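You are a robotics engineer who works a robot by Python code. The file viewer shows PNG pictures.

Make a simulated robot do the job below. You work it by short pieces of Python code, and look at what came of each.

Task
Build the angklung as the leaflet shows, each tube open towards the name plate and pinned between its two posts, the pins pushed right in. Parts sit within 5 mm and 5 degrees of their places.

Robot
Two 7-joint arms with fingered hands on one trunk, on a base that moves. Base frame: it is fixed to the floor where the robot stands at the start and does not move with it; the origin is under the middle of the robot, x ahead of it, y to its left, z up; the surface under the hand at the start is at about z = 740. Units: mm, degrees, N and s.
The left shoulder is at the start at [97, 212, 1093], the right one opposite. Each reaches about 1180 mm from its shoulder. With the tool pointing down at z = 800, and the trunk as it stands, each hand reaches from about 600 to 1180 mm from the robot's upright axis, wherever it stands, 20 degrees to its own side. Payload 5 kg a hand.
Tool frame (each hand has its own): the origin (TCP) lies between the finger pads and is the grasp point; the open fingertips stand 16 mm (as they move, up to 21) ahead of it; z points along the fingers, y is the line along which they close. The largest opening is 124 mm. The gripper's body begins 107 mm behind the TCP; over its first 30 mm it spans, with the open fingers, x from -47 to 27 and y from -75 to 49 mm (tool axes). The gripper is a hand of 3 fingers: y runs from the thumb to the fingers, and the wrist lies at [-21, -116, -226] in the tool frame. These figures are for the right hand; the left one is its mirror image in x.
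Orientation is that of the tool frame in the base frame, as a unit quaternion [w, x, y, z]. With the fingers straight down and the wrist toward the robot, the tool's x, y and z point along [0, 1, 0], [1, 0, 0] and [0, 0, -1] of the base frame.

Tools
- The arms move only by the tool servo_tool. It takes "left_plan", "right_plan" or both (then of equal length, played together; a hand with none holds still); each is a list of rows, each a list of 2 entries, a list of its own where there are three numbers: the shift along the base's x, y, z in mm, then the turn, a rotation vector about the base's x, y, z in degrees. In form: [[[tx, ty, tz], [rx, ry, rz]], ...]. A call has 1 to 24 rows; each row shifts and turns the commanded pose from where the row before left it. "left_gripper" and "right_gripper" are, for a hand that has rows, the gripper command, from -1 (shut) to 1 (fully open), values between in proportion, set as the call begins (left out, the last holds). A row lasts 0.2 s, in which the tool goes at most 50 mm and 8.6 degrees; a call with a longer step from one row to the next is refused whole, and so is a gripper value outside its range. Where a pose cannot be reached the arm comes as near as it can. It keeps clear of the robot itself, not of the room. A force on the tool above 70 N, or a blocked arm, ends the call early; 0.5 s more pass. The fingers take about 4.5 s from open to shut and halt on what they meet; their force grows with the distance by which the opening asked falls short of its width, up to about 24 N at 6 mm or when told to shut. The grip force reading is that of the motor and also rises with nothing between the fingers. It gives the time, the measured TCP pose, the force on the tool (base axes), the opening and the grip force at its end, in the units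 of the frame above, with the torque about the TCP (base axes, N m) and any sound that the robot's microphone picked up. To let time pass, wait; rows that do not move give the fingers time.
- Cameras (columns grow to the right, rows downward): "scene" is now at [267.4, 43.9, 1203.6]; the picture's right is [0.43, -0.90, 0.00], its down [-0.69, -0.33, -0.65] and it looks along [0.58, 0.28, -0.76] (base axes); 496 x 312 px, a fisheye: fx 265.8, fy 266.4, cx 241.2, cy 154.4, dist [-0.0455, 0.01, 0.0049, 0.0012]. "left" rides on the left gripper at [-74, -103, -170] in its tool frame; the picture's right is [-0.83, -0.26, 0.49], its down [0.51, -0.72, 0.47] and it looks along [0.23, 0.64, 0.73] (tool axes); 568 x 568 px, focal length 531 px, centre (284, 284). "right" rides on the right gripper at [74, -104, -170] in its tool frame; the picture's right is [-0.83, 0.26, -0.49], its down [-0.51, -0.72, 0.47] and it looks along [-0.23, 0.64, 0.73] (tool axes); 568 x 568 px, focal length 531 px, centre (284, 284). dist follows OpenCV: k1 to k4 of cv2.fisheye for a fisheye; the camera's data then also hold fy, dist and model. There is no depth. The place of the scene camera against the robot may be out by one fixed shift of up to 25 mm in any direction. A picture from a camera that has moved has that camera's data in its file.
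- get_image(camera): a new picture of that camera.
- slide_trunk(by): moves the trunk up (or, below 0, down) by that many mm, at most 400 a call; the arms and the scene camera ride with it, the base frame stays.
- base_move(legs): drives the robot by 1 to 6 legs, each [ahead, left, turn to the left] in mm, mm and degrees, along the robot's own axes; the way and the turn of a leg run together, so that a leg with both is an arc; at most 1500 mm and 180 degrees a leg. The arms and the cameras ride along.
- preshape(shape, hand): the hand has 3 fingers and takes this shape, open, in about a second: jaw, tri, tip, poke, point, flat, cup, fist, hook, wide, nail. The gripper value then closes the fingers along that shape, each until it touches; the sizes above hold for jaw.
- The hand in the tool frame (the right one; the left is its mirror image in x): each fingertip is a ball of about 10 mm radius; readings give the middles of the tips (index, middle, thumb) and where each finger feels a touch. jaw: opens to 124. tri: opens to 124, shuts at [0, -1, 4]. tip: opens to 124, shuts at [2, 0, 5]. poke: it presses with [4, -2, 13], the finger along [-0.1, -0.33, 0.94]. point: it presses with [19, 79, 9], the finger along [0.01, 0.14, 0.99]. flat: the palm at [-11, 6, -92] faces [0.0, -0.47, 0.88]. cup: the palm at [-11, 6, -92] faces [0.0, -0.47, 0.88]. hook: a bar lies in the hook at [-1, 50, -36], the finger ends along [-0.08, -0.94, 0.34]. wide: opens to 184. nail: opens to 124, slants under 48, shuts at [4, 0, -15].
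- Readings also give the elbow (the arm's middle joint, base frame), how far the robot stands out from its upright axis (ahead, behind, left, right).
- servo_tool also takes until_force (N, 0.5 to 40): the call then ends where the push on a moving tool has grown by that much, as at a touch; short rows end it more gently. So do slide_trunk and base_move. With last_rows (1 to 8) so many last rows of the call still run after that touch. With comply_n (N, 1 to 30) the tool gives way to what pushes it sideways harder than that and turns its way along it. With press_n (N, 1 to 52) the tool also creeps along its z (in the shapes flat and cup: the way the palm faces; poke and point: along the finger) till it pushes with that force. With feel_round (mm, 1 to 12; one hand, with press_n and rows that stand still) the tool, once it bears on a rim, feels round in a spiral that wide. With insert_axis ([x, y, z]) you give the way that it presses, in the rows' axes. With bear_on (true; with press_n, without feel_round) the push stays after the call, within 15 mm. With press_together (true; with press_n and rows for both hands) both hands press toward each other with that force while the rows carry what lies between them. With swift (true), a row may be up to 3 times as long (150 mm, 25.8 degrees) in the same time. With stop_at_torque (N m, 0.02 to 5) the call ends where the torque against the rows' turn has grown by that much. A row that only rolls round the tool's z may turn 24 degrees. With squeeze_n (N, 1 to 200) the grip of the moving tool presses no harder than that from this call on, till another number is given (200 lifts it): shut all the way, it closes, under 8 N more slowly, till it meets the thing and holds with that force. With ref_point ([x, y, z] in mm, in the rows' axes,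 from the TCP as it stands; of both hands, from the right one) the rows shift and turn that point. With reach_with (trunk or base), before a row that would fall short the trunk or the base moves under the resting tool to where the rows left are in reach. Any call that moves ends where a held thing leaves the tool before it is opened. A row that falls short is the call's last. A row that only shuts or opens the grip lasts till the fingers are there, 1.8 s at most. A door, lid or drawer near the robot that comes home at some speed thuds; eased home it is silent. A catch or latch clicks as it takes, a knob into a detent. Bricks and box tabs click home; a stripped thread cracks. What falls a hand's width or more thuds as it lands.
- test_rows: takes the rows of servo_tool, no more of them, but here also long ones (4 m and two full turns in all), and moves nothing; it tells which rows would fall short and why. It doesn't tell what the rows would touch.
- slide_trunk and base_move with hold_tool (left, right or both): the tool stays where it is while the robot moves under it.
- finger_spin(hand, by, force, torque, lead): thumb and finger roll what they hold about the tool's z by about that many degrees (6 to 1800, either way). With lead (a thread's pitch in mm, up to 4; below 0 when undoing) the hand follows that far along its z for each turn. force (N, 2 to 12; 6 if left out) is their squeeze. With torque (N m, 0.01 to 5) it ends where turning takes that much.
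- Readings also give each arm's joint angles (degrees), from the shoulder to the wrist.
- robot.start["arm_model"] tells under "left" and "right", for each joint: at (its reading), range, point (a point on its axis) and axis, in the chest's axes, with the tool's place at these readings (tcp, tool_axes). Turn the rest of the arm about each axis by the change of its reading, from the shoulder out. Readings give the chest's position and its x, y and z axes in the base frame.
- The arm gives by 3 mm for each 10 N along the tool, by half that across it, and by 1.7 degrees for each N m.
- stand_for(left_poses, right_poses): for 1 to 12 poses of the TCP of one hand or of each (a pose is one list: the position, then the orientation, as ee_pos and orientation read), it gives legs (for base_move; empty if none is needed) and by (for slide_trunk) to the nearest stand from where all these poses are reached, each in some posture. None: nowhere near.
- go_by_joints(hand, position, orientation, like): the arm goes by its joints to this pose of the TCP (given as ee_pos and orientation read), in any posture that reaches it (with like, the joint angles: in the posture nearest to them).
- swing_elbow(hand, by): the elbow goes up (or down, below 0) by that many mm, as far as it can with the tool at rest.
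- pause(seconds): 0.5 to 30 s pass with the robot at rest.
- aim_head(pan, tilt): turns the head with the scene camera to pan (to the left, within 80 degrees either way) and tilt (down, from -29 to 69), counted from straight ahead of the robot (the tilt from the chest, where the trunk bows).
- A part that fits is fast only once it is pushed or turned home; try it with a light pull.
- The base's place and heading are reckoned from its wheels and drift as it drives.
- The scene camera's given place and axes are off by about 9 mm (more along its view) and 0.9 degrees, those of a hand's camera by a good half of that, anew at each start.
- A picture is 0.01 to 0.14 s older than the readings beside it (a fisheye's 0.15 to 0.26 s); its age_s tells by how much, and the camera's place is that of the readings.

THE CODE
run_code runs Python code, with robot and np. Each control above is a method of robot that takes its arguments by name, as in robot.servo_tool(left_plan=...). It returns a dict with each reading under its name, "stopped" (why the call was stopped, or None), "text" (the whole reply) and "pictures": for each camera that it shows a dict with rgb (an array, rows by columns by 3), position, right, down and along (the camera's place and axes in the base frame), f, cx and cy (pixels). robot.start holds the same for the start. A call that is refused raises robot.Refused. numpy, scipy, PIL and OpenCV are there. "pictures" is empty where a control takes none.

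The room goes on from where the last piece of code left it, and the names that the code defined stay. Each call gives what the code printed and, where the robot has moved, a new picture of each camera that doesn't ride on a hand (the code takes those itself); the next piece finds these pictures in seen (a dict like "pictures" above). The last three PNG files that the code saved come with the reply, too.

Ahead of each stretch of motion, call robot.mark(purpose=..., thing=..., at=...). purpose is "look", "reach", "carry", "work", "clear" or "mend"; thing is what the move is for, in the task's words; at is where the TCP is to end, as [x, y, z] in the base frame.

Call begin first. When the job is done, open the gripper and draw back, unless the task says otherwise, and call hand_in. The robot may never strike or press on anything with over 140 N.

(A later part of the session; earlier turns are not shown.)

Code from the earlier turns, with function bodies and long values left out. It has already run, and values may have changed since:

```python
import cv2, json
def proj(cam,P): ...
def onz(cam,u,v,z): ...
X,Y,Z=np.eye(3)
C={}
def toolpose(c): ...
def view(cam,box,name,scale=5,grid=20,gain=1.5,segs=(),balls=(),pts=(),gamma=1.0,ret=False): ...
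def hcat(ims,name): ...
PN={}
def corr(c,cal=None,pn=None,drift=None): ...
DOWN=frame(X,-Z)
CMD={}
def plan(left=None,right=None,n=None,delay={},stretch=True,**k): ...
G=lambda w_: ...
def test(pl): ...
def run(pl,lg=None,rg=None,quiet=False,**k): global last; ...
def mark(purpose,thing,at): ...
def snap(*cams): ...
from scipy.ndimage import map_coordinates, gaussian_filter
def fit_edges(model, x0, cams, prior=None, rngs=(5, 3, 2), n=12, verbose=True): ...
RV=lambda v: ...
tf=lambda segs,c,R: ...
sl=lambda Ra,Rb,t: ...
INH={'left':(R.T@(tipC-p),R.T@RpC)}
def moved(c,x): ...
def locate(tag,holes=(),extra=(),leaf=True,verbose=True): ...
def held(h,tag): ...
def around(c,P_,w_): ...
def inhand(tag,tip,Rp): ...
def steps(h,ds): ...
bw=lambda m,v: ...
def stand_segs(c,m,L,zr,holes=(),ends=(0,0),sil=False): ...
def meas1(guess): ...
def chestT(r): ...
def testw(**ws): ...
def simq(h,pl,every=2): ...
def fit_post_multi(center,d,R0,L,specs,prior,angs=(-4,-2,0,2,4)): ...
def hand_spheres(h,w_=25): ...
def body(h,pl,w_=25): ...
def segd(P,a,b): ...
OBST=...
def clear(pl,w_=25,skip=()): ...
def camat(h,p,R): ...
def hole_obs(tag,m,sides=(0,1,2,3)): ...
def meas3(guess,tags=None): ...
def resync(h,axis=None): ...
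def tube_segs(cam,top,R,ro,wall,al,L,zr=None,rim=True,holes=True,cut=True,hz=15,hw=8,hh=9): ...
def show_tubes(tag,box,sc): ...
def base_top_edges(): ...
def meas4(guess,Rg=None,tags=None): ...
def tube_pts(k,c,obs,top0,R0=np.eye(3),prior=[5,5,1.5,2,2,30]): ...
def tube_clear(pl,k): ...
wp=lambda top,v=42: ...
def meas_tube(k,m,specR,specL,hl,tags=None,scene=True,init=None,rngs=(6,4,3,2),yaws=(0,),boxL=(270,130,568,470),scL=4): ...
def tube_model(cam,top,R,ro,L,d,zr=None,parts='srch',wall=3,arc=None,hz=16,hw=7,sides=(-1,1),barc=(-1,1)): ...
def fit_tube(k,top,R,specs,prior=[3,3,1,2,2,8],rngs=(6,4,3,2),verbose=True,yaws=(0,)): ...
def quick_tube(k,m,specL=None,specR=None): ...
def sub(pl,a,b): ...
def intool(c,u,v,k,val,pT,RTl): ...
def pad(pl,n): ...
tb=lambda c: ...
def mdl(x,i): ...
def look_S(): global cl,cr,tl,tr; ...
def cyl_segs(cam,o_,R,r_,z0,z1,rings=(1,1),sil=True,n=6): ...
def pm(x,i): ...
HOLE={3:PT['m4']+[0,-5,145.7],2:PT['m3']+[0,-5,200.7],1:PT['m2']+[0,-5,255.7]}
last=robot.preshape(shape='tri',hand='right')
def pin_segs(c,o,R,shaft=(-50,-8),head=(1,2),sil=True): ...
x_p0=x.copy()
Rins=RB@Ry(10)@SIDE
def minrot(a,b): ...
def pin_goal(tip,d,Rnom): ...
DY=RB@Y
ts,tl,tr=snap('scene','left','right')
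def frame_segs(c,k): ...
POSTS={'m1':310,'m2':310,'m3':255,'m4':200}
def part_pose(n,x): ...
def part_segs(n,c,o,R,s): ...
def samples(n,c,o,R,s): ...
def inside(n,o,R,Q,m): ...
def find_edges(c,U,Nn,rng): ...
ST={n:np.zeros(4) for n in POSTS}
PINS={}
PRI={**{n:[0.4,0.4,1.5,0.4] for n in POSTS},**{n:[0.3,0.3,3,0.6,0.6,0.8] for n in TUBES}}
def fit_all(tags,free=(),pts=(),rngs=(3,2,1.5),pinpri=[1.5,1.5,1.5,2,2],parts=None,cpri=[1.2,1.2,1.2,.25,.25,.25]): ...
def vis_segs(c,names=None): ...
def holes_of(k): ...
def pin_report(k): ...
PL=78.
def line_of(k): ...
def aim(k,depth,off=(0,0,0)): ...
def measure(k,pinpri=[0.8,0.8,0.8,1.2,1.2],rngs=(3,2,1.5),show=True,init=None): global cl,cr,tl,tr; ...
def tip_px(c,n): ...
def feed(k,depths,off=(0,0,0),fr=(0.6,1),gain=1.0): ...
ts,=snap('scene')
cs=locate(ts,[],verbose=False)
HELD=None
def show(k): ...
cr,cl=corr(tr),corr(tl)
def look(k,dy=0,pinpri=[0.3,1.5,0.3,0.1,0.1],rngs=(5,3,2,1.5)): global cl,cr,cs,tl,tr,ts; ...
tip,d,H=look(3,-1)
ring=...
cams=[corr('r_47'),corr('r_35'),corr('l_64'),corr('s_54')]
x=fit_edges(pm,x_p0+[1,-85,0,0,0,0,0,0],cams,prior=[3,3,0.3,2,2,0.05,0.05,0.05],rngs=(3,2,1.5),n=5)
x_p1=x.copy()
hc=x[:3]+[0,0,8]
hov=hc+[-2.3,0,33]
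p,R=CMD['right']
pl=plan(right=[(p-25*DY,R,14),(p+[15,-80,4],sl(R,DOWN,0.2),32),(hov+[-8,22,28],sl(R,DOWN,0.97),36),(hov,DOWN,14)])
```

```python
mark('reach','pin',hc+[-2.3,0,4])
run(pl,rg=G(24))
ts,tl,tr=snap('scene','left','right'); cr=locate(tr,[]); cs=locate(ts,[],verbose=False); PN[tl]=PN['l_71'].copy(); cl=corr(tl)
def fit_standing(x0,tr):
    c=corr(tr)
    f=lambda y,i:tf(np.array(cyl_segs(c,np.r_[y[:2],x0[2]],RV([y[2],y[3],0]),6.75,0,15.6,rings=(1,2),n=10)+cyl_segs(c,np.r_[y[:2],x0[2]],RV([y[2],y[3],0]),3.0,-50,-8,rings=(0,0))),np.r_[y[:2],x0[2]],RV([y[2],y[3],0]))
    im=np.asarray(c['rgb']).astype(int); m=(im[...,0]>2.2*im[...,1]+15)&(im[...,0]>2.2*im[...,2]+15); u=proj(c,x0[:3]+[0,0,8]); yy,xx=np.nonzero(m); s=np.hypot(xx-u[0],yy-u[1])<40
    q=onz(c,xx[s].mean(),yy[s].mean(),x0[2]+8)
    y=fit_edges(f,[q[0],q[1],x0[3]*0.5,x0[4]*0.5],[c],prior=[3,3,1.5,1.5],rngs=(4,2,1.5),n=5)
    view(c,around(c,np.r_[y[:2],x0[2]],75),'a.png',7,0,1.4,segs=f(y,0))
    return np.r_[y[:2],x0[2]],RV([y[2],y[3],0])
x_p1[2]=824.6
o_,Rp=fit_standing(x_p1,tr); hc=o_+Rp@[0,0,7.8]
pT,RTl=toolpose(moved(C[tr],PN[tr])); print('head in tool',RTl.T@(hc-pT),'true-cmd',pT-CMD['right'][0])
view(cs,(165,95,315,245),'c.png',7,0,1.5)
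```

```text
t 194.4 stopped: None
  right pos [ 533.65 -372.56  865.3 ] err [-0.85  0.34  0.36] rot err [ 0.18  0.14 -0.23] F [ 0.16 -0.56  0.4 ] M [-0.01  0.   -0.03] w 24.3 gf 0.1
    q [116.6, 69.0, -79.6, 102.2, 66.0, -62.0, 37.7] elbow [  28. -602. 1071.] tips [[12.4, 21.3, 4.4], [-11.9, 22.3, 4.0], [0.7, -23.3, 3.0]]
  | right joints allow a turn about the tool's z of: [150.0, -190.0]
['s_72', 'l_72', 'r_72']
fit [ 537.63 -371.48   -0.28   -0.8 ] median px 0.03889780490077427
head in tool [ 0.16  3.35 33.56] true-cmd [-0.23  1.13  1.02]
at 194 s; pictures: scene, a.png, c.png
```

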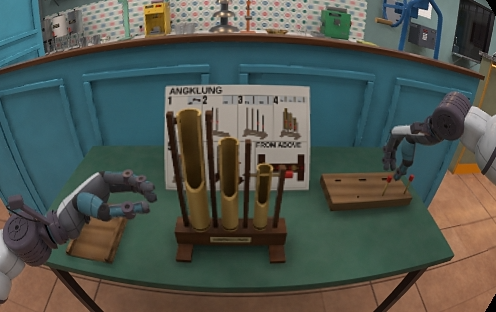

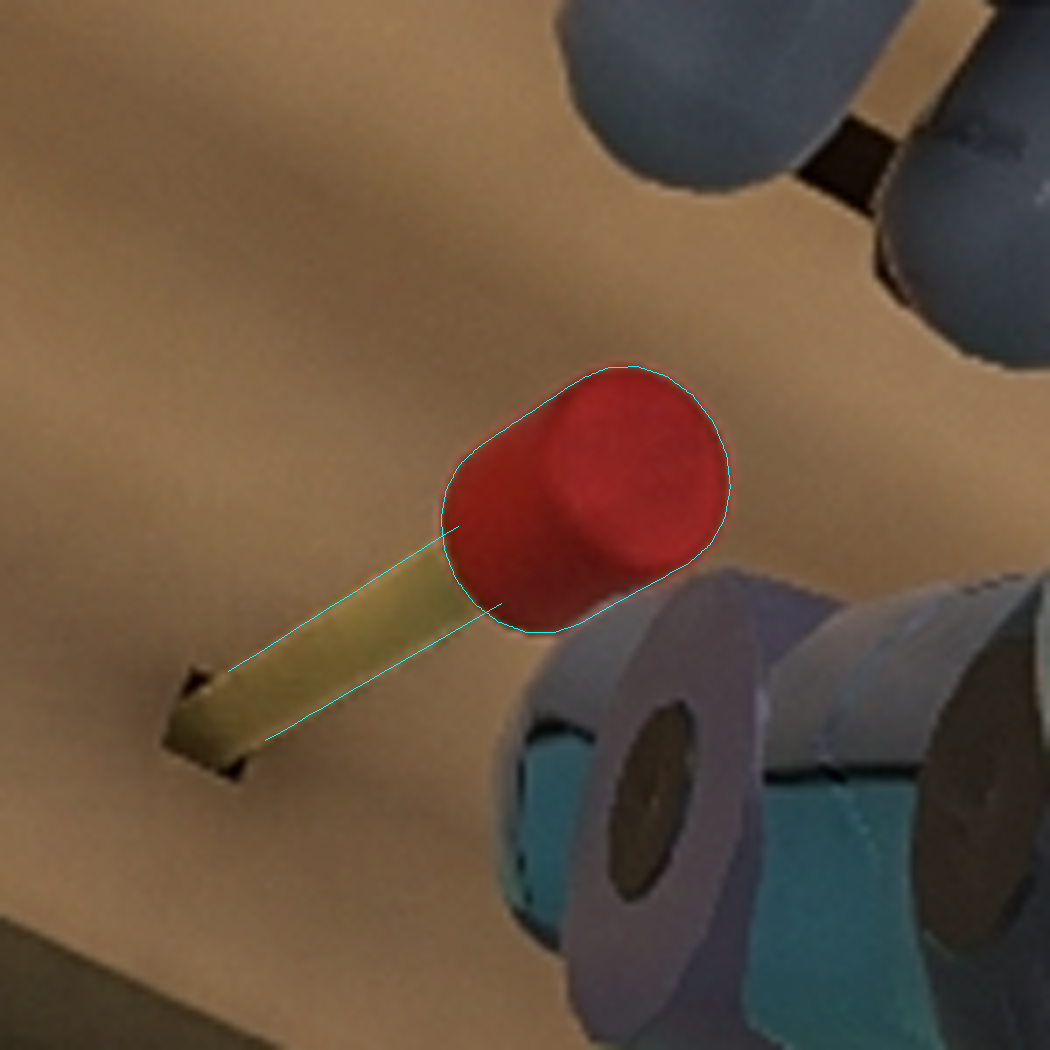

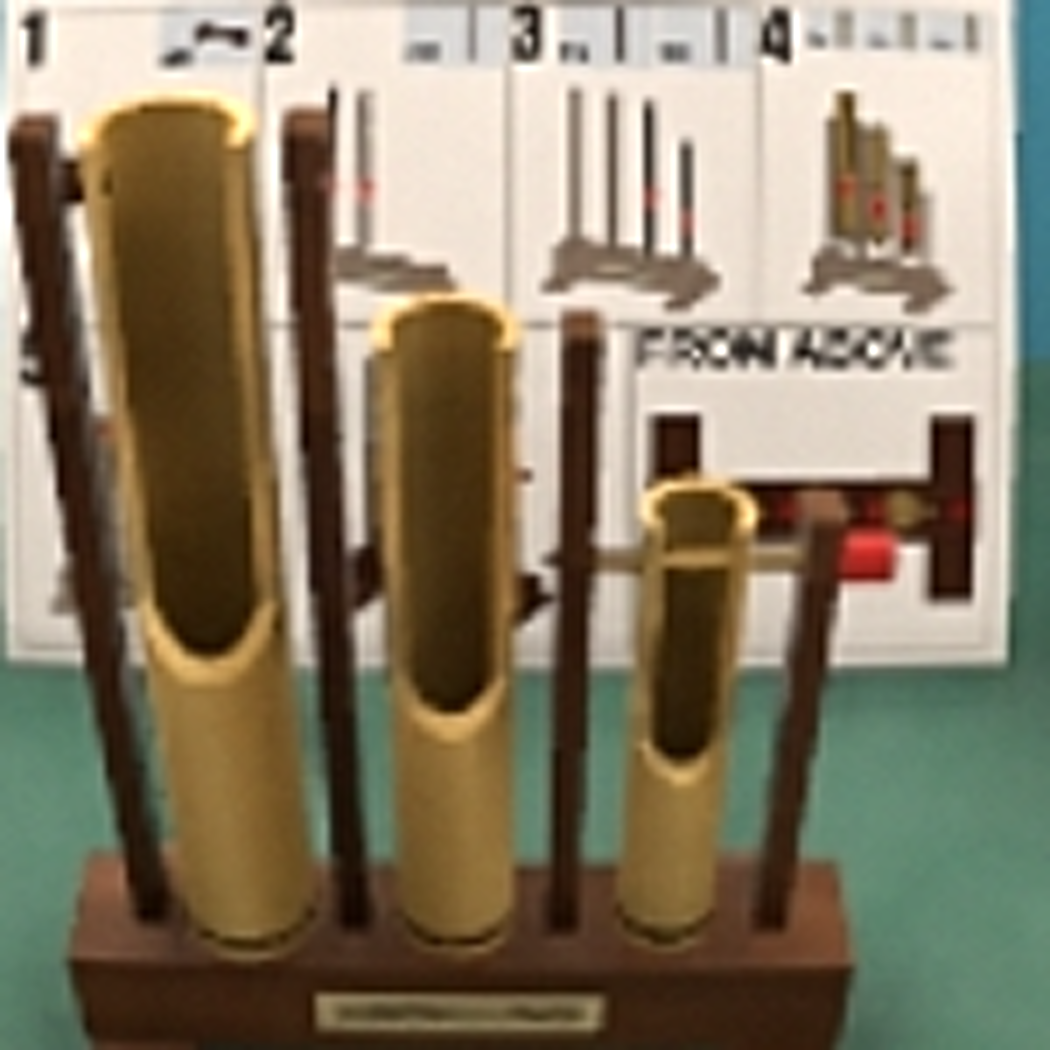

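```python
def grab_pin():
    global tr,cr
    pT,RTl=toolpose(moved(C[tr],PN[tr])); mv=RTl@(RTl.T@(hc-pT)-[0.2,2.9,5.6])
    run(plan(right=[(CMD['right'][0]+mv,CMD['right'][1],9)]),until_force=4)
    if last['stopped']: print(last['text']); return False
    tr,=snap('right'); cr=locate(tr,[]); pT,RTl=toolpose(moved(C[tr],PN[tr])); e=RTl.T@(hc-pT); print('head in tool',e)
    mv=RTl@(e-[0.2,2.9,5.0])
    if np.linalg.norm(mv)>3.5: return False
    run(steps('right',[mv*0.6,[0,0,0],[0,0,0],[0,0,0]]),rg=-1,squeeze_n=9)
    tr,=snap('right'); cr=locate(tr,[]); pT,RTl=toolpose(moved(C[tr],PN[tr])); print('head in tool',RTl.T@(hc-pT))
    view(cr,(160,320,380,520),'a.png',6,0,1.4,segs=pin_segs(cr,o_,Rp),balls=[(pT+RTl@np.array(t_),10) for t_ in last['right_fingertips']])
    return True
RS=3.0
print(grab_pin())
```

```text
t 196.1 stopped: None
  right pos [ 534.22 -372.72  837.3 ] err [-0.65  0.07  0.32] rot err [ 0.18  0.14 -0.23] F [ 0.63  0.03 -0.1 ] M [ 0.    0.   -0.01] w 24.3 gf 0.1
    q [114.2, 68.8, -79.9, 101.9, 64.1, -59.8, 38.7] elbow [  29. -601. 1063.] tips [[12.4, 21.3, 4.4], [-11.9, 22.3, 4.0], [0.7, -23.3, 3.0]]
  | right joints allow a turn about the tool's z of: [150.0, -190.0]
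['r_73']
head in tool [-0.39  2.97  5.01]
t 198.1 stopped: None
  right pos [ 534.54 -372.7   835.7 ] err [-0.37  0.44 -1.27] rot err [ 0.41  0.03 -0.23] F [ 0.06  1.33 -0.6 ] M [ 0.02 -0.01  0.  ] w 5.0 gf 9.1
    q [114.0, 68.9, -79.9, 101.9, 64.1, -59.6, 38.6] elbow [  29. -601. 1064.] tips [[13.1, 9.3, 5.5], [-13.0, 11.6, 3.9], [-0.1, -12.4, 2.9]]
  | left_mean force: [-0.02, 0.04, 0.22]
  | right_mean force: [-0.19, 0.78, -0.71]
  | right_touch: [[5.7, 5.5, 5.4], [-5.6, 8.5, 3.9], [-1.5, -1.7, 3.1]]
  | right joints allow a turn about the tool's z of: [150.0, -190.0]
['r_74']
head in tool [0.54 3.85 4.02]
True
at 198 s; pictures: scene, a.png
```

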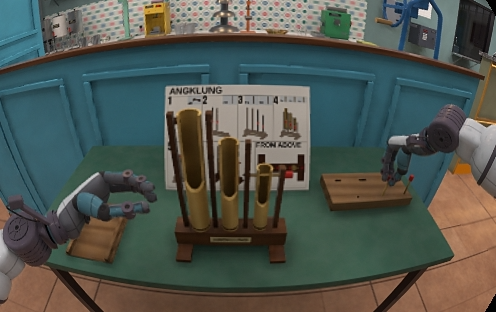

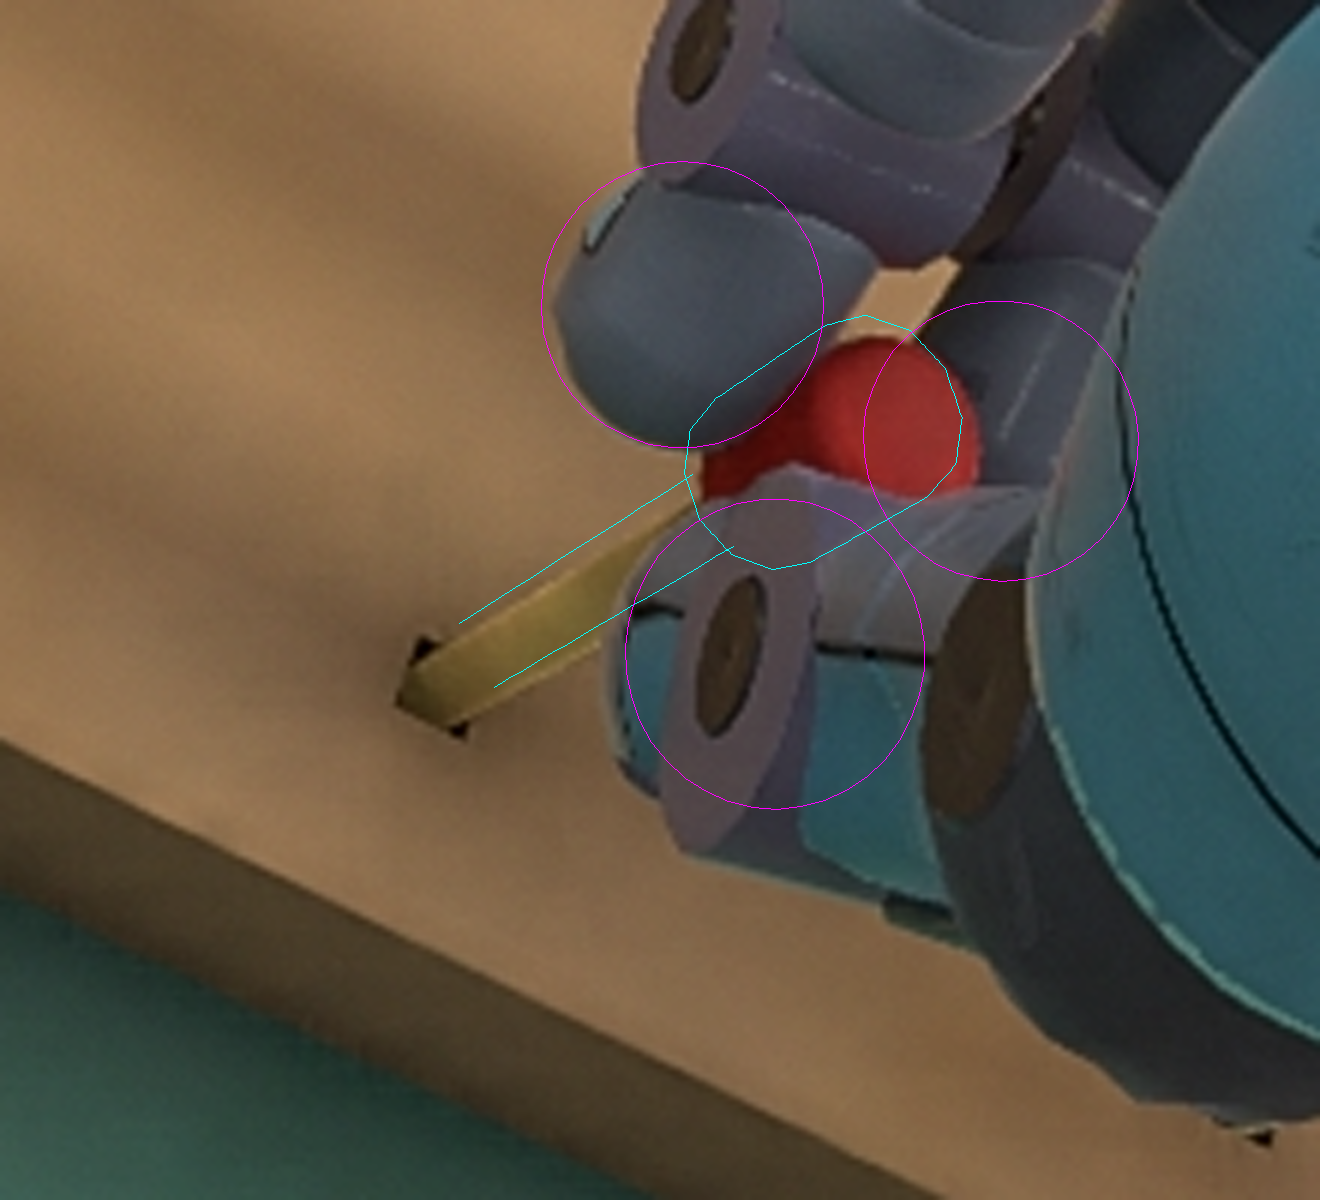

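```python
def tipfit(k,pinpri=[1.0,1.0,1.0,2,2],rngs=(5,3,2,1.5)):
    global cr,cl
    n='pin%d'%k; c=corr(tr); o,R=PINS[n]
    # coarse search of the pin's direction by its edges in both hand cameras
    best=None; cams=[c,corr(tl)]; GI=[]
    for cc in cams:
        im=np.asarray(cc['rgb']).astype(np.float32); GI.append(cv2.GaussianBlur(np.clip(im[...,0]+im[...,1]*0.3-1.3*im[...,2],0,70),(0,0),0.8))
    for a in np.arange(-5,5.1,0.5):
        for b in np.arange(-5,5.1,0.5):
            Rn=R@RV([a,b,0]); sc=0
            for cc,gi in zip(cams,GI):
                P_=o+np.linspace(-74,-30,14)[:,None]*(Rn@Z); e=np.cross(Rn@Z,o-cc['position']); e/=np.linalg.norm(e)
                v=lambda P:map_coordinates(gi,proj(cc,P).T[::-1],order=1).mean()
                sc+=(v(P_+1.8*e)+v(P_-1.8*e)-v(P_+4.2*e)-v(P_-4.2*e))
            sc-=0.1*(a*a+b*b)
            if best is None or sc>best[0]: best=(sc,Rn,a,b)
    print('coarse',best[2:]); PINS[n]=(o,best[1])
    fit_all([tr,tl],pinpri=pinpri,rngs=rngs)
    e1,dd=tip_px(corr(tr),n)
    fit_all([tr,tl],pinpri=pinpri,rngs=(2,1.5),pts=[(0,n,1,e1-dd*1.4,0.08)]); cr,cl=corr(tr),corr(tl)
    old=INH['right']; INH['right']=inhand(tr,*PINS[n]); print('in hand',INH['right'][0],np.degrees(INH['right'][1][:2,2]),'was',old[0],np.degrees(old[1][:2,2]))
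def shoot():
    global ts,tl,tr,cs
    pl_=PN[tl].copy(); ts,tl,tr=snap('scene','left','right'); PN[tl]=pl_; locate(tr,[],verbose=False); cs=locate(ts,[],verbose=False)
    if HELD: PINS[HELD]=held('right',tr)
def carry_pin(k):
    global HELD
    p,R=CMD['right']; ax=R@INH['right'][1]@Z
    pre,Rpre=pin_goal(HOLE[k]-18*DY,DY,Rins)
    pl=plan(right=[(p+ax*42,R,10),(p+[-6,8,75],sl(R,Rpre,0.06),28),(pre+[20,-45,0],sl(R,Rpre,0.85),36),(pre,Rpre,14)])
    test(pl); clear(pl,12)
    T_=np.array([p_+R_@(INH['right'][0]+INH['right'][1]@[0,0,-PL]) for p_,R_ in zip(*pl['right'])])
    print('tip clearance',sorted([(round(segd(T_,np.array(a,float),np.array(b,float)).min()-r_),n) for n,(a,b,r_) in OBST.items()])[:4])
    return pl,pre
OBST.pop('pin1',None); DONE={'pin3':PINS.pop('pin3')}
o2,Rp2=fit_standing(np.r_[o_,0,0],tr)
INH['right']=inhand(tr,o2,Rp2); print(INH['right'])
INH['right']=(INH['right'][0]+[0.5,-0.7,-1.2],INH['right'][1])
pl,pre=carry_pin(2)
```

```text
fit [ 538.88 -373.12   -4.25   -5.75] median px 0.6915064152391236
(array([-1.18,  5.24, 11.8 ]), array([[ 0.01,  1.  ,  0.08],
       [ 0.99,  0.  , -0.1 ],
       [-0.1 ,  0.08, -0.99]]))
21 rows: every row is in reach
right fingertips at the last pose, as now bent (base frame): [[436.0, 45.0, 1007.0], [434.0, 46.0, 981.0], [415.0, 36.0, 998.0]]
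right [(29, 'p4', 21, 1), (51, 'pin2', 0, 1), (55, 'TS', 21, 1), (87, 'p3', 21, 1)]
arms 268.0 (np.int64(21), np.int64(0), np.int64(1))
tip clearance [(15, 'p3'), (21, 'p4'), (30, 'TS'), (38, 'TM')]
at 198 s; pictures: scene, a.png
```

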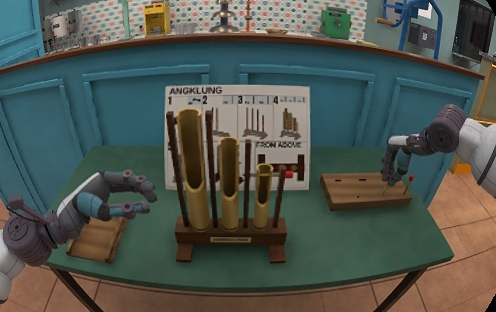

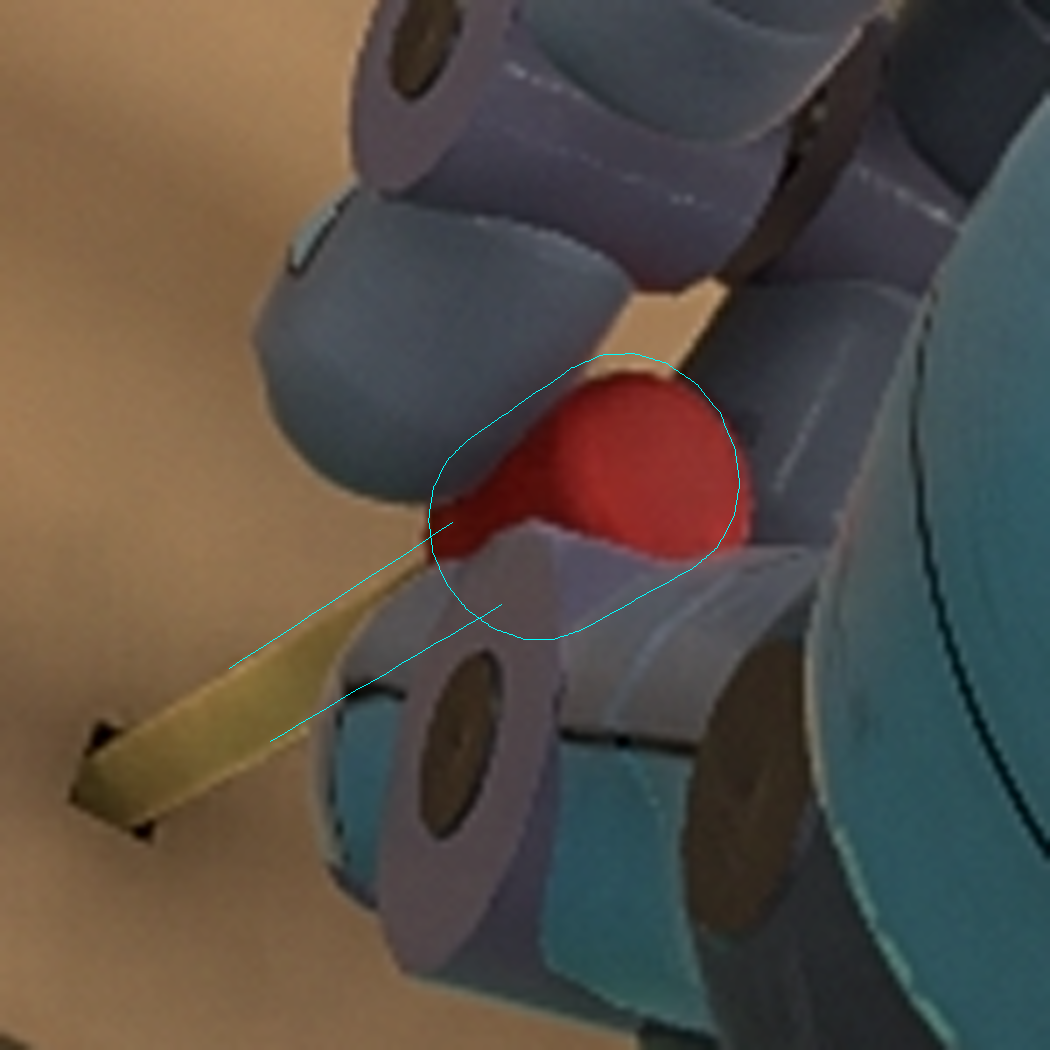

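```python
def set_inhand(foot_px,pos=(0,2.4,11.)):
    pT,RTl=toolpose(moved(C[tr],PN[tr])); o=pT+RTl@np.array(pos); f=onz(corr(tr),foot_px[0],foot_px[1],771.5)
    INH['right']=inhand(tr,o,minrot(Z,o-f)); print(INH['right'][0],np.degrees(INH['right'][1][:2,2]))
set_inhand((160+443/6-0.5,320+686/6-0.5),(-0.3,2.2,11))
def carry_pin(k):
    p,R=CMD['right']; ax=R@INH['right'][1]@Z
    pre,Rpre=pin_goal(HOLE[k]-19*DY,DY,Rins)
    pl=plan(right=[(p+ax*42,R,10),(p+[-6,8,75],sl(R,Rpre,0.06),28),(pre+[20,-50,6],sl(R,Rpre,0.9),36),(pre,Rpre,14)])
    test(pl); clear(pl,12)
    T_=np.array([p_+R_@(INH['right'][0]+INH['right'][1]@[0,0,-PL]) for p_,R_ in zip(*pl['right'])])
    tc=sorted([(round(segd(T_,np.array(a,float),np.array(b,float)).min()-r_),n) for n,(a,b,r_) in OBST.items()]); print('tip clearance',tc[:4])
    return pl,pre,tc[0][0]
pl,pre,tc=carry_pin(2)
if tc>=12 and np.abs(np.degrees(INH['right'][1][:2,2])).max()<3.5:
    mark('carry','pin',pre); run(pl); HELD='pin2'
    ST['m4']=np.array([0,0,0,-0.7]); ST['m3']=np.array([0,0,0.3,-0.7])
    shoot(); tipfit(2); tip,d,H=show(2)
```

```text
[-0.3  2.2 11. ] [-1.21 -0.23]
21 rows: every row is in reach
right fingertips at the last pose, as now bent (base frame): [[437.0, 46.0, 1007.0], [435.0, 44.0, 981.0], [415.0, 37.0, 998.0]]
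right [(32, 'p4', 21, 1), (51, 'pin2', 1, 1), (59, 'TS', 21, 1), (91, 'p3', 21, 0)]
arms 271.0 (np.int64(21), np.int64(0), np.int64(10))
tip clearance [(16, 'p3'), (30, 'p4'), (36, 'TS'), (39, 'TM')]
t 202.6 stopped: None
  right pos [421.11 -78.6  996.8 ] err [-1.43 -0.62  0.35] rot err [0.04 0.12 0.01] F [-0.6   0.06 -0.3 ] M [-0.   -0.01  0.01] w 4.9 gf 8.8
    q [95.2, 71.9, -68.3, 122.1, 124.1, -8.0, 51.3] elbow [ -13. -612. 1018.] tips [[12.0, 9.3, 5.2], [-13.0, 11.6, 3.9], [-0.1, -12.4, 2.9]]
  | right_touch: [[5.9, 6.0, 4.7], [-5.6, 7.8, 4.4], [-1.4, -2.9, 2.9]]
  | right joints allow a turn about the tool's z of: [150.0, -220.0]
['s_75', 'l_75', 'r_75']
coarse (np.float64(0.0), np.float64(1.0))
med 0.44 {'r_75': array([ 0.35,  0.65, -1.3 , -0.09,  0.12,  0.09]), 'l_75': array([ 0.85, -0.78,  0.19, -0.1 , -0.01,  0.16])}
med 0.45 {'r_75': array([ 0.1 ,  0.96, -1.32, -0.1 ,  0.11,  0.05]), 'l_75': array([ 0.58, -1.02,  0.43, -0.06, -0.01,  0.19])}
in hand [-0.12  1.62  9.8 ] [-1.48  1.18] was [-0.3  2.2 11. ] [-1.21 -0.23]
tip [420.42   9.86 996.69] dir deg (X,Z) [-1.62  0.41] tip depth -21.0019427757105 head gap 98.97964561253701
  hole [423.92  30.88 994.39] pin axis - hole [-4.09  2.44]
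  hole [423.42  53.15 994.86] pin axis - hole [-4.23  2.13]
  hole [423.93  84.95 994.95] pin axis - hole [-5.63  2.27]
  hole [425.64  93.1  995.03] pin axis - hole [-7.58  2.25]
{'m3': array([-0.22, -0.03,  0.18, -1.07]), 'M': array([ 0.16,  0.17, -1.22,  0.97, -0.72,  1.6 ]), 'm2': array([ 0.76,  0.51,  0.3 , -0.32])} pin in tool [-0.12  1.62  9.8 ]
at 203 s; pictures: scene, a.png, c.png
```

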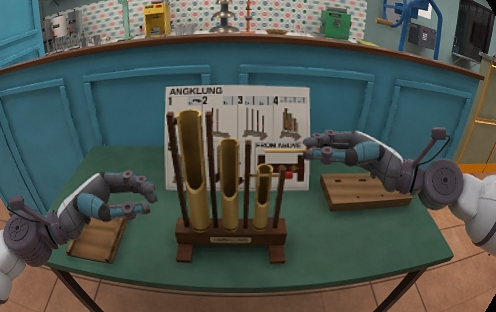

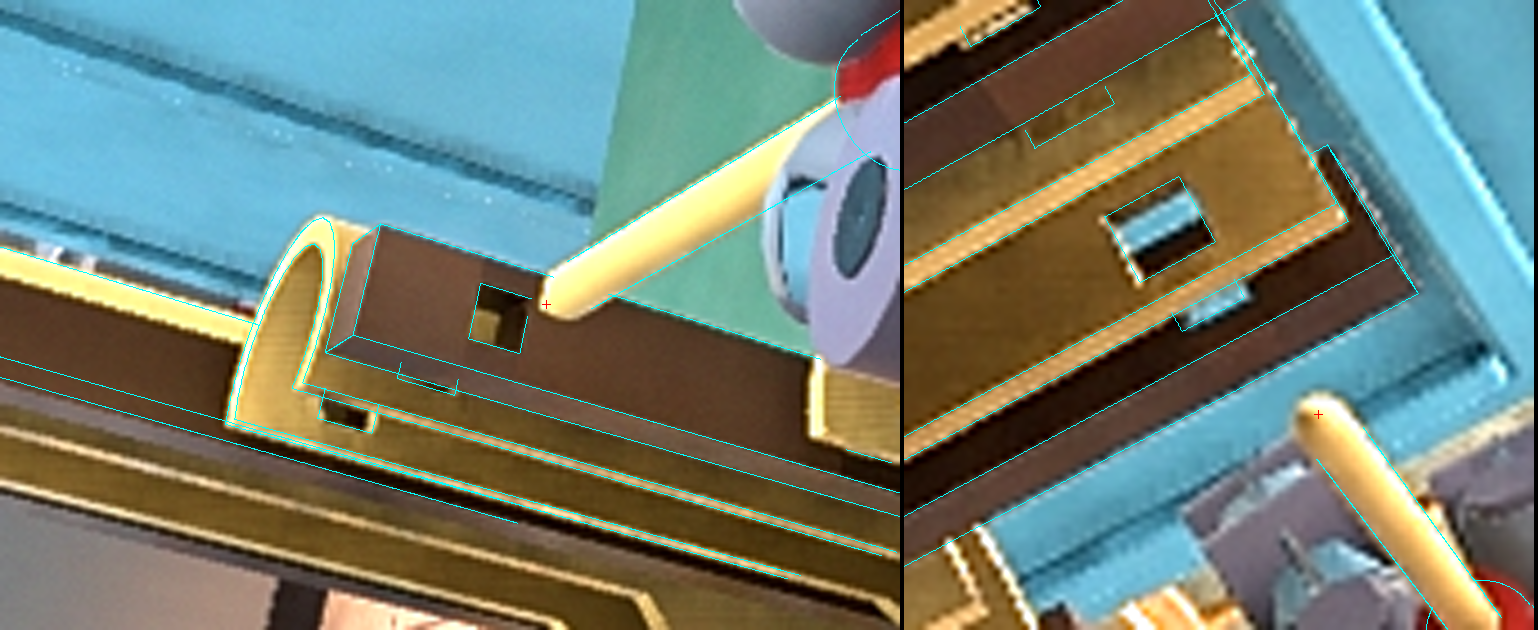

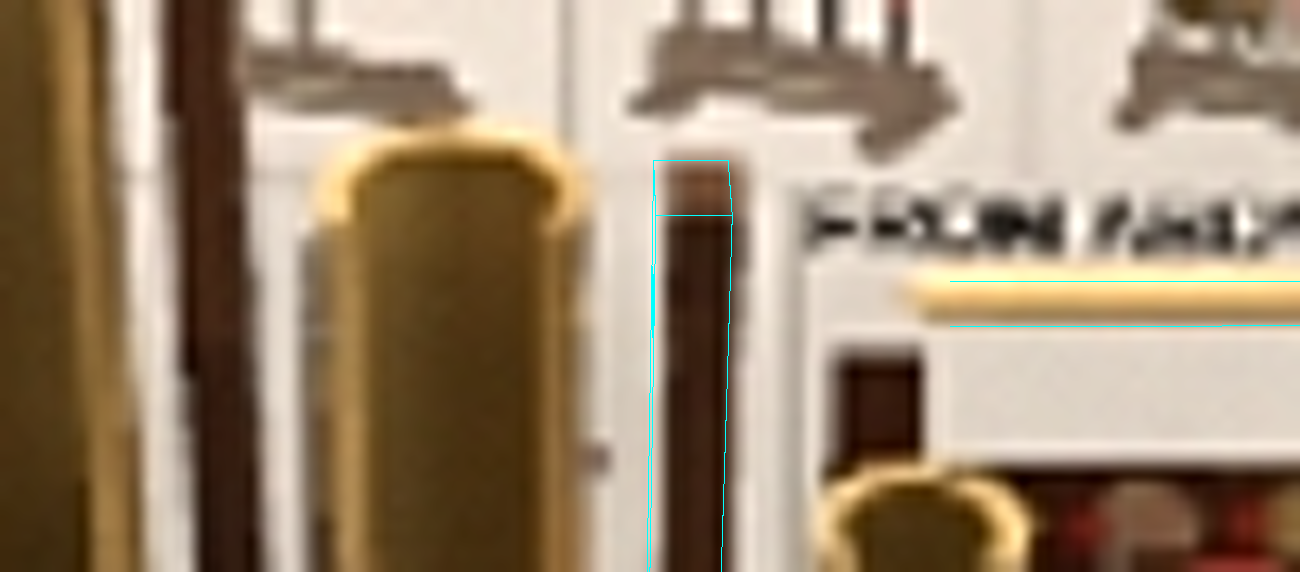

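```python
def reset_ST():
    for n in POSTS: ST[n]=np.array([0,0,0.2,-0.6]); PRI[n]=[0.15,0.15,1.0,0.6]
    for n,y in (('B',-0.5),('M',-1.2),('S',-2)): ST[n]=np.array([0,0,y,1.2,0,0]); PRI[n]=[0.12,0.12,3,1.0,0.5,0.6]
reset_ST(); tipfit(2,rngs=(4,3,2,1.5)); tip,d,H=show(2); print(ST)
view(cr,(0,380,300,540),'b.png',5.5,0,2.0,segs=vis_segs(cr))
```

```text
ht_fingertips: [[12.0, 9.3, 5.2], [-13.0, 11.6, 3.9], [-0.1, -12.4, 2.9]]\nright_touch: [[5.9, 6.0, 4.7], [-5.6, 7.8, 4.4], [-1.4, -2.9, 2.9]]\nright_joint angles: [95.2, 71.9, -68.3, 122.1, 124.1, -8.0, 51.3]\nright_elbow: [151.0, -593.0, 1018.1]\nright joints allow a turn about the tool's z of: [150.0, -220.0]\ntrunk travel left (down, up): [-288.0, 276.0]\nrobot x, y, heading: [-270.5, -25.1, 15.3]\nstands out: [754.0, 295.0, 748.0, 743.0]\nchest position: [-194.1, -7.3, 1110.6]\nchest axes: [[0.7854, 0.2132, -0.5811], [-0.2619, 0.9651, 0.0001], [0.5609, 0.1521, 0.8138]]\nhead pan, tilt: [0.1, 33.1]", 'clock': 202.6, 'left_ee_pos': [280.0, 300.3, 942.9], 'left_orientation': [0.562, 0.428, 0.566, -0.425], 'left_wrist_force': [-0.3, -0.1, -0.2], 'left_moment': [-0.01, 0.01, -0.02], 'left_grip_width': 20.9, 'left_gripper_force': 0.0, 'left_shape': 'jaw', 'left_fingertips': [[-9.0, 19.2, 4.4], [16.2, 18.5, 5.1], [0.1, -21.2, 3.1]], 'left_joint angles': [38.0, 68.4, -16.0, 126.8, 142.2, -13.0, 12.8], 'left_elbow': [-309.8, 639.7, 915.4], 'right_ee_pos': [426.8, 36.8, 996.8], 'right_orientation': [0.595, -0.477, -0.531, -0.369], 'right_wrist_force': [-0.6, -0.1, -0.3], 'right_moment': [0.0, -0.01, 0.01], 'right_grip_width': 4.9, 'right_gripper_force': 8.8, 'right_shape': 'tri', 'right_fingertips': [[12.0, 9.3, 5.2], [-13.0, 11.6, 3.9], [-0.1, -12.4, 2.9]], 'right_touch': [[5.9, 6.0, 4.7], [-5.6, 7.8, 4.4], [-1.4, -2.9,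 2.9]], 'right_joint angles': [95.2, 71.9, -68.3, 122.1, 124.1, -8.0, 51.3], 'right_elbow': [151.0, -593.0, 1018.1], "right joints allow a turn about the tool's z of": [150.0, -220.0], 'trunk travel left (down, up)': [-288.0, 276.0], 'robot x, y, heading': [-270.5, -25.1, 15.3], 'stands out': [754.0, 295.0, 748.0, 743.0], 'chest position': [-194.1, -7.3, 1110.6], 'chest axes': [[0.7854, 0.2132, -0.5811], [-0.2619, 0.9651, 0.0001], [0.5609, 0.1521, 0.8138]], 'head pan, tilt': [0.1, 33.1], 'pictures': {}}, {'left': (array([350., 215., 945.]), array([[ 0.,  1.,  0.],
       [ 0.,  0., -1.],
       [-1.,  0.,  0.]])), 'right': (array([422.54, -77.97, 996.45]), array([[ 0.17,  0.98, -0.01],
       [ 0.02,  0.01,  1.  ],
       [ 0.98, -0.17, -0.02]]))}), 'l_75': ({'stopped': None, 'text': "clock: 202.6\nleft_ee_pos: [280.0, 300.3, 942.9]\nleft_orientation: [0.562, 0.428, 0.566, -0.425]\nleft_wrist_force: [-0.3, -0.1, -0.2]\nleft_moment: [-0.01, 0.01, -0.02]\nleft_grip_width: 20.9\nleft_gripper_force: 0.0\nleft_shape: jaw\nleft_fingertips: [[-9.0, 19.2, 4.4], [16.2, 18.5, 5.1], [0.1, -21.2, 3.1]]\nleft_joint angles: [38.0, 68.4, -16.0, 126.8, 142.2, -13.0, 12.8]\nleft_elbow: [-309.8, 639.7, 915.4]\nright_ee_pos: [426.8, 36.8, 996.8]\nright_orientation: [0.595, -0.477, -0.531, -0.369]\nright_wrist_force: [-0.6, -0.1, -0.3]\nright_moment: [0.0, -0.01, 0.01]\nright_grip_width: 4.9\nright_gripper_force: 8.8\nright_shape: tri\nright_fingertips: [[12.0, 9.3, 5.2], [-13.0, 11.6, 3.9], [-0.1, -12.4, 2.9]]\nright_touch: [[5.9, 6.0, 4.7], [-5.6, 7.8, 4.4], [-1.4, -2.9, 2.9]]\nright_joint angles: [95.2, 71.9, -68.3, 122.1, 124.1, -8.0, 51.3]\nright_elbow: [151.0, -593.0, 1018.1]\nright joints allow a turn about the tool's z of: [150.0, -220.0]\ntrunk travel left (down, up): [-288.0, 276.0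]\nrobot x, y, heading: [-270.5, -25.1, 15.3]\nstands out: [754.0, 295.0, 748.0, 743.0]\nchest position: [-194.1, -7.3, 1110.6]\nchest axes: [[0.7854, 0.2132, -0.5811], [-0.2619, 0.9651, 0.0001], [0.5609, 0.1521, 0.8138]]\nhead pan, tilt: [0.1, 33.1]", 'clock': 202.6, 'left_ee_pos': [280.0, 300.3, 942.9], 'left_orientation': [0.562, 0.428, 0.566, -0.425], 'left_wrist_force': [-0.3, -0.1, -0.2], 'left_moment': [-0.01, 0.01, -0.02], 'left_grip_width': 20.9, 'left_gripper_force': 0.0, 'left_shape': 'jaw', 'left_fingertips': [[-9.0, 19.2, 4.4], [16.2, 18.5, 5.1], [0.1, -21.2, 3.1]], 'left_joint angles': [38.0, 68.4, -16.0, 126.8, 142.2, -13.0, 12.8], 'left_elbow': [-309.8, 639.7, 915.4], 'right_ee_pos': [426.8, 36.8, 996.8], 'right_orientation': [0.595, -0.477, -0.531, -0.369], 'right_wrist_force': [-0.6, -0.1, -0.3], 'right_moment': [0.0, -0.01, 0.01], 'right_grip_width': 4.9, 'right_gripper_force': 8.8, 'right_shape': 'tri', 'right_fingertips': [[12.0, 9.3, 5.2], [-13.0, 11.6, 3.9], [-0.1, -12.4, 2.9]], 'right_touch': [[5.9, 6.0, 4.7], [-5.6, 7.8, 4.4], [-1.4, -2.9, 2.9]], 'right_joint angles': [95.2, 71.9, -68.3, 122.1, 124.1, -8.0, 51.3], 'right_elbow': [151.0, -593.0, 1018.1], "right joints allow a turn about the tool's z of": [150.0, -220.0], 'trunk travel left (down, up)': [-288.0, 276.0], 'robot x, y, heading': [-270.5, -25.1, 15.3], 'stands out': [754.0, 295.0, 748.0, 743.0], 'chest position': [-194.1, -7.3, 1110.6], 'chest axes': [[0.7854, 0.2132, -0.5811], [-0.2619, 0.9651, 0.0001], [0.5609, 0.1521, 0.8138]], 'head pan, tilt': [0.1, 33.1], 'pictures': {}}, {'left': (array([350., 215., 945.]), array([[ 0.,  1.,  0.],
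       [ 0.,  0., -1.],
       [-1.,  0.,  0.]])), 'right': (array([422.54, -77.97, 996.45]), array([[ 0.17,  0.98, -0.01],
       [ 0.02,  0.01,  1.  ],
       [ 0.98, -0.17, -0.02]]))}), 'r_75': ({'stopped': None, 'text': "clock: 202.6\nleft_ee_pos: [280.0, 300.3, 942.9]\nleft_orientation: [0.562, 0.428, 0.566, -0.425]\nleft_wrist_force: [-0.3, -0.1, -0.2]\nleft_moment: [-0.01, 0.01, -0.02]\nleft_grip_width: 20.9\nleft_gripper_force: 0.0\nleft_shape: jaw\nleft_fingertips: [[-9.0, 19.2, 4.4], [16.2, 18.5, 5.1], [0.1, -21.2, 3.1]]\nleft_joint angles: [38.0, 68.4, -16.0, 126.8, 142.2, -13.0, 12.8]\nleft_elbow: [-309.8, 639.7, 915.4]\nright_ee_pos: [426.8, 36.8, 996.8]\nright_orientation: [0.595, -0.477, -0.531, -0.369]\nright_wrist_force: [-0.6, -0.1, -0.3]\nright_moment: [0.0, -0.01, 0.01]\nright_grip_width: 4.9\nright_gripper_force: 8.8\nright_shape: tri\nright_fingertips: [[12.0, 9.3, 5.2], [-13.0, 11.6, 3.9], [-0.1, -12.4, 2.9]]\nright_touch: [[5.9, 6.0, 4.7], [-5.6, 7.8, 4.4], [-1.4, -2.9, 2.9]]\nright_joint angles: [95.2, 71.9, -68.3, 122.1, 124.1, -8.0, 51.3]\nright_elbow: [151.0, -593.0, 1018.1]\nright joints allow a turn about the tool's z of: [150.0, -220.0]\ntrunk travel left (down, up): [-288.0, 276.0]\nrobot x, y, heading: [-270.5, -25.1, 15.3]\nstands out: [754.0, 295.0, 748.0, 743.0]\nchest position: [-194.1, -7.3, 1110.6]\nchest axes: [[0.7854, 0.2132, -0.5811], [-0.2619, 0.9651, 0.0001], [0.5609, 0.1521, 0.8138]]\nhead pan, tilt: [0.1, 33.1]", 'clock': 202.6, 'left_ee_pos': [280.0, 300.3, 942.9], 'left_orientation': [0.562, 0.428, 0.566, -0.425], 'left_wrist_force': [-0.3, -0.1, -0.2], 'left_moment': [-0.01, 0.01, -0.02], 'left_grip_width': 20.9, 'left_gripper_force': 0.0, 'left_shape': 'jaw', 'left_fingertips': [[-9.0, 19.2, 4.4], [16.2, 18.5, 5.1], [0.1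, -21.2, 3.1]], 'left_joint angles': [38.0, 68.4, -16.0, 126.8, 142.2, -13.0, 12.8], 'left_elbow': [-309.8, 639.7, 915.4], 'right_ee_pos': [426.8, 36.8, 996.8], 'right_orientation': [0.595, -0.477, -0.531, -0.369], 'right_wrist_force': [-0.6, -0.1, -0.3], 'right_moment': [0.0, -0.01, 0.01], 'right_grip_width': 4.9, 'right_gripper_force': 8.8, 'right_shape': 'tri', 'right_fingertips': [[12.0, 9.3, 5.2], [-13.0, 11.6, 3.9], [-0.1, -12.4, 2.9]], 'right_touch': [[5.9, 6.0, 4.7], [-5.6, 7.8, 4.4], [-1.4, -2.9, 2.9]], 'right_joint angles': [95.2, 71.9, -68.3, 122.1, 124.1, -8.0, 51.3], 'right_elbow': [151.0, -593.0, 1018.1], "right joints allow a turn about the tool's z of": [150.0, -220.0], 'trunk travel left (down, up)': [-288.0, 276.0], 'robot x, y, heading': [-270.5, -25.1, 15.3], 'stands out': [754.0, 295.0, 748.0, 743.0], 'chest position': [-194.1, -7.3, 1110.6], 'chest axes': [[0.7854, 0.2132, -0.5811], [-0.2619, 0.9651, 0.0001], [0.5609, 0.1521, 0.8138]], 'head pan, tilt': [0.1, 33.1], 'pictures': {}}, {'left': (array([350., 215., 945.]), array([[ 0.,  1.,  0.],
       [ 0.,  0., -1.],
       [-1.,  0.,  0.]])), 'right': (array([422.54, -77.97, 996.45]), array([[ 0.17,  0.98, -0.01],
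       [ 0.02,  0.01,  1.  ],
       [ 0.98, -0.17, -0.02]]))}), 'pin2': array([0., 0., 0., 0., 0.])}
at 203 s; pictures: a.png, c.png, b.png
```

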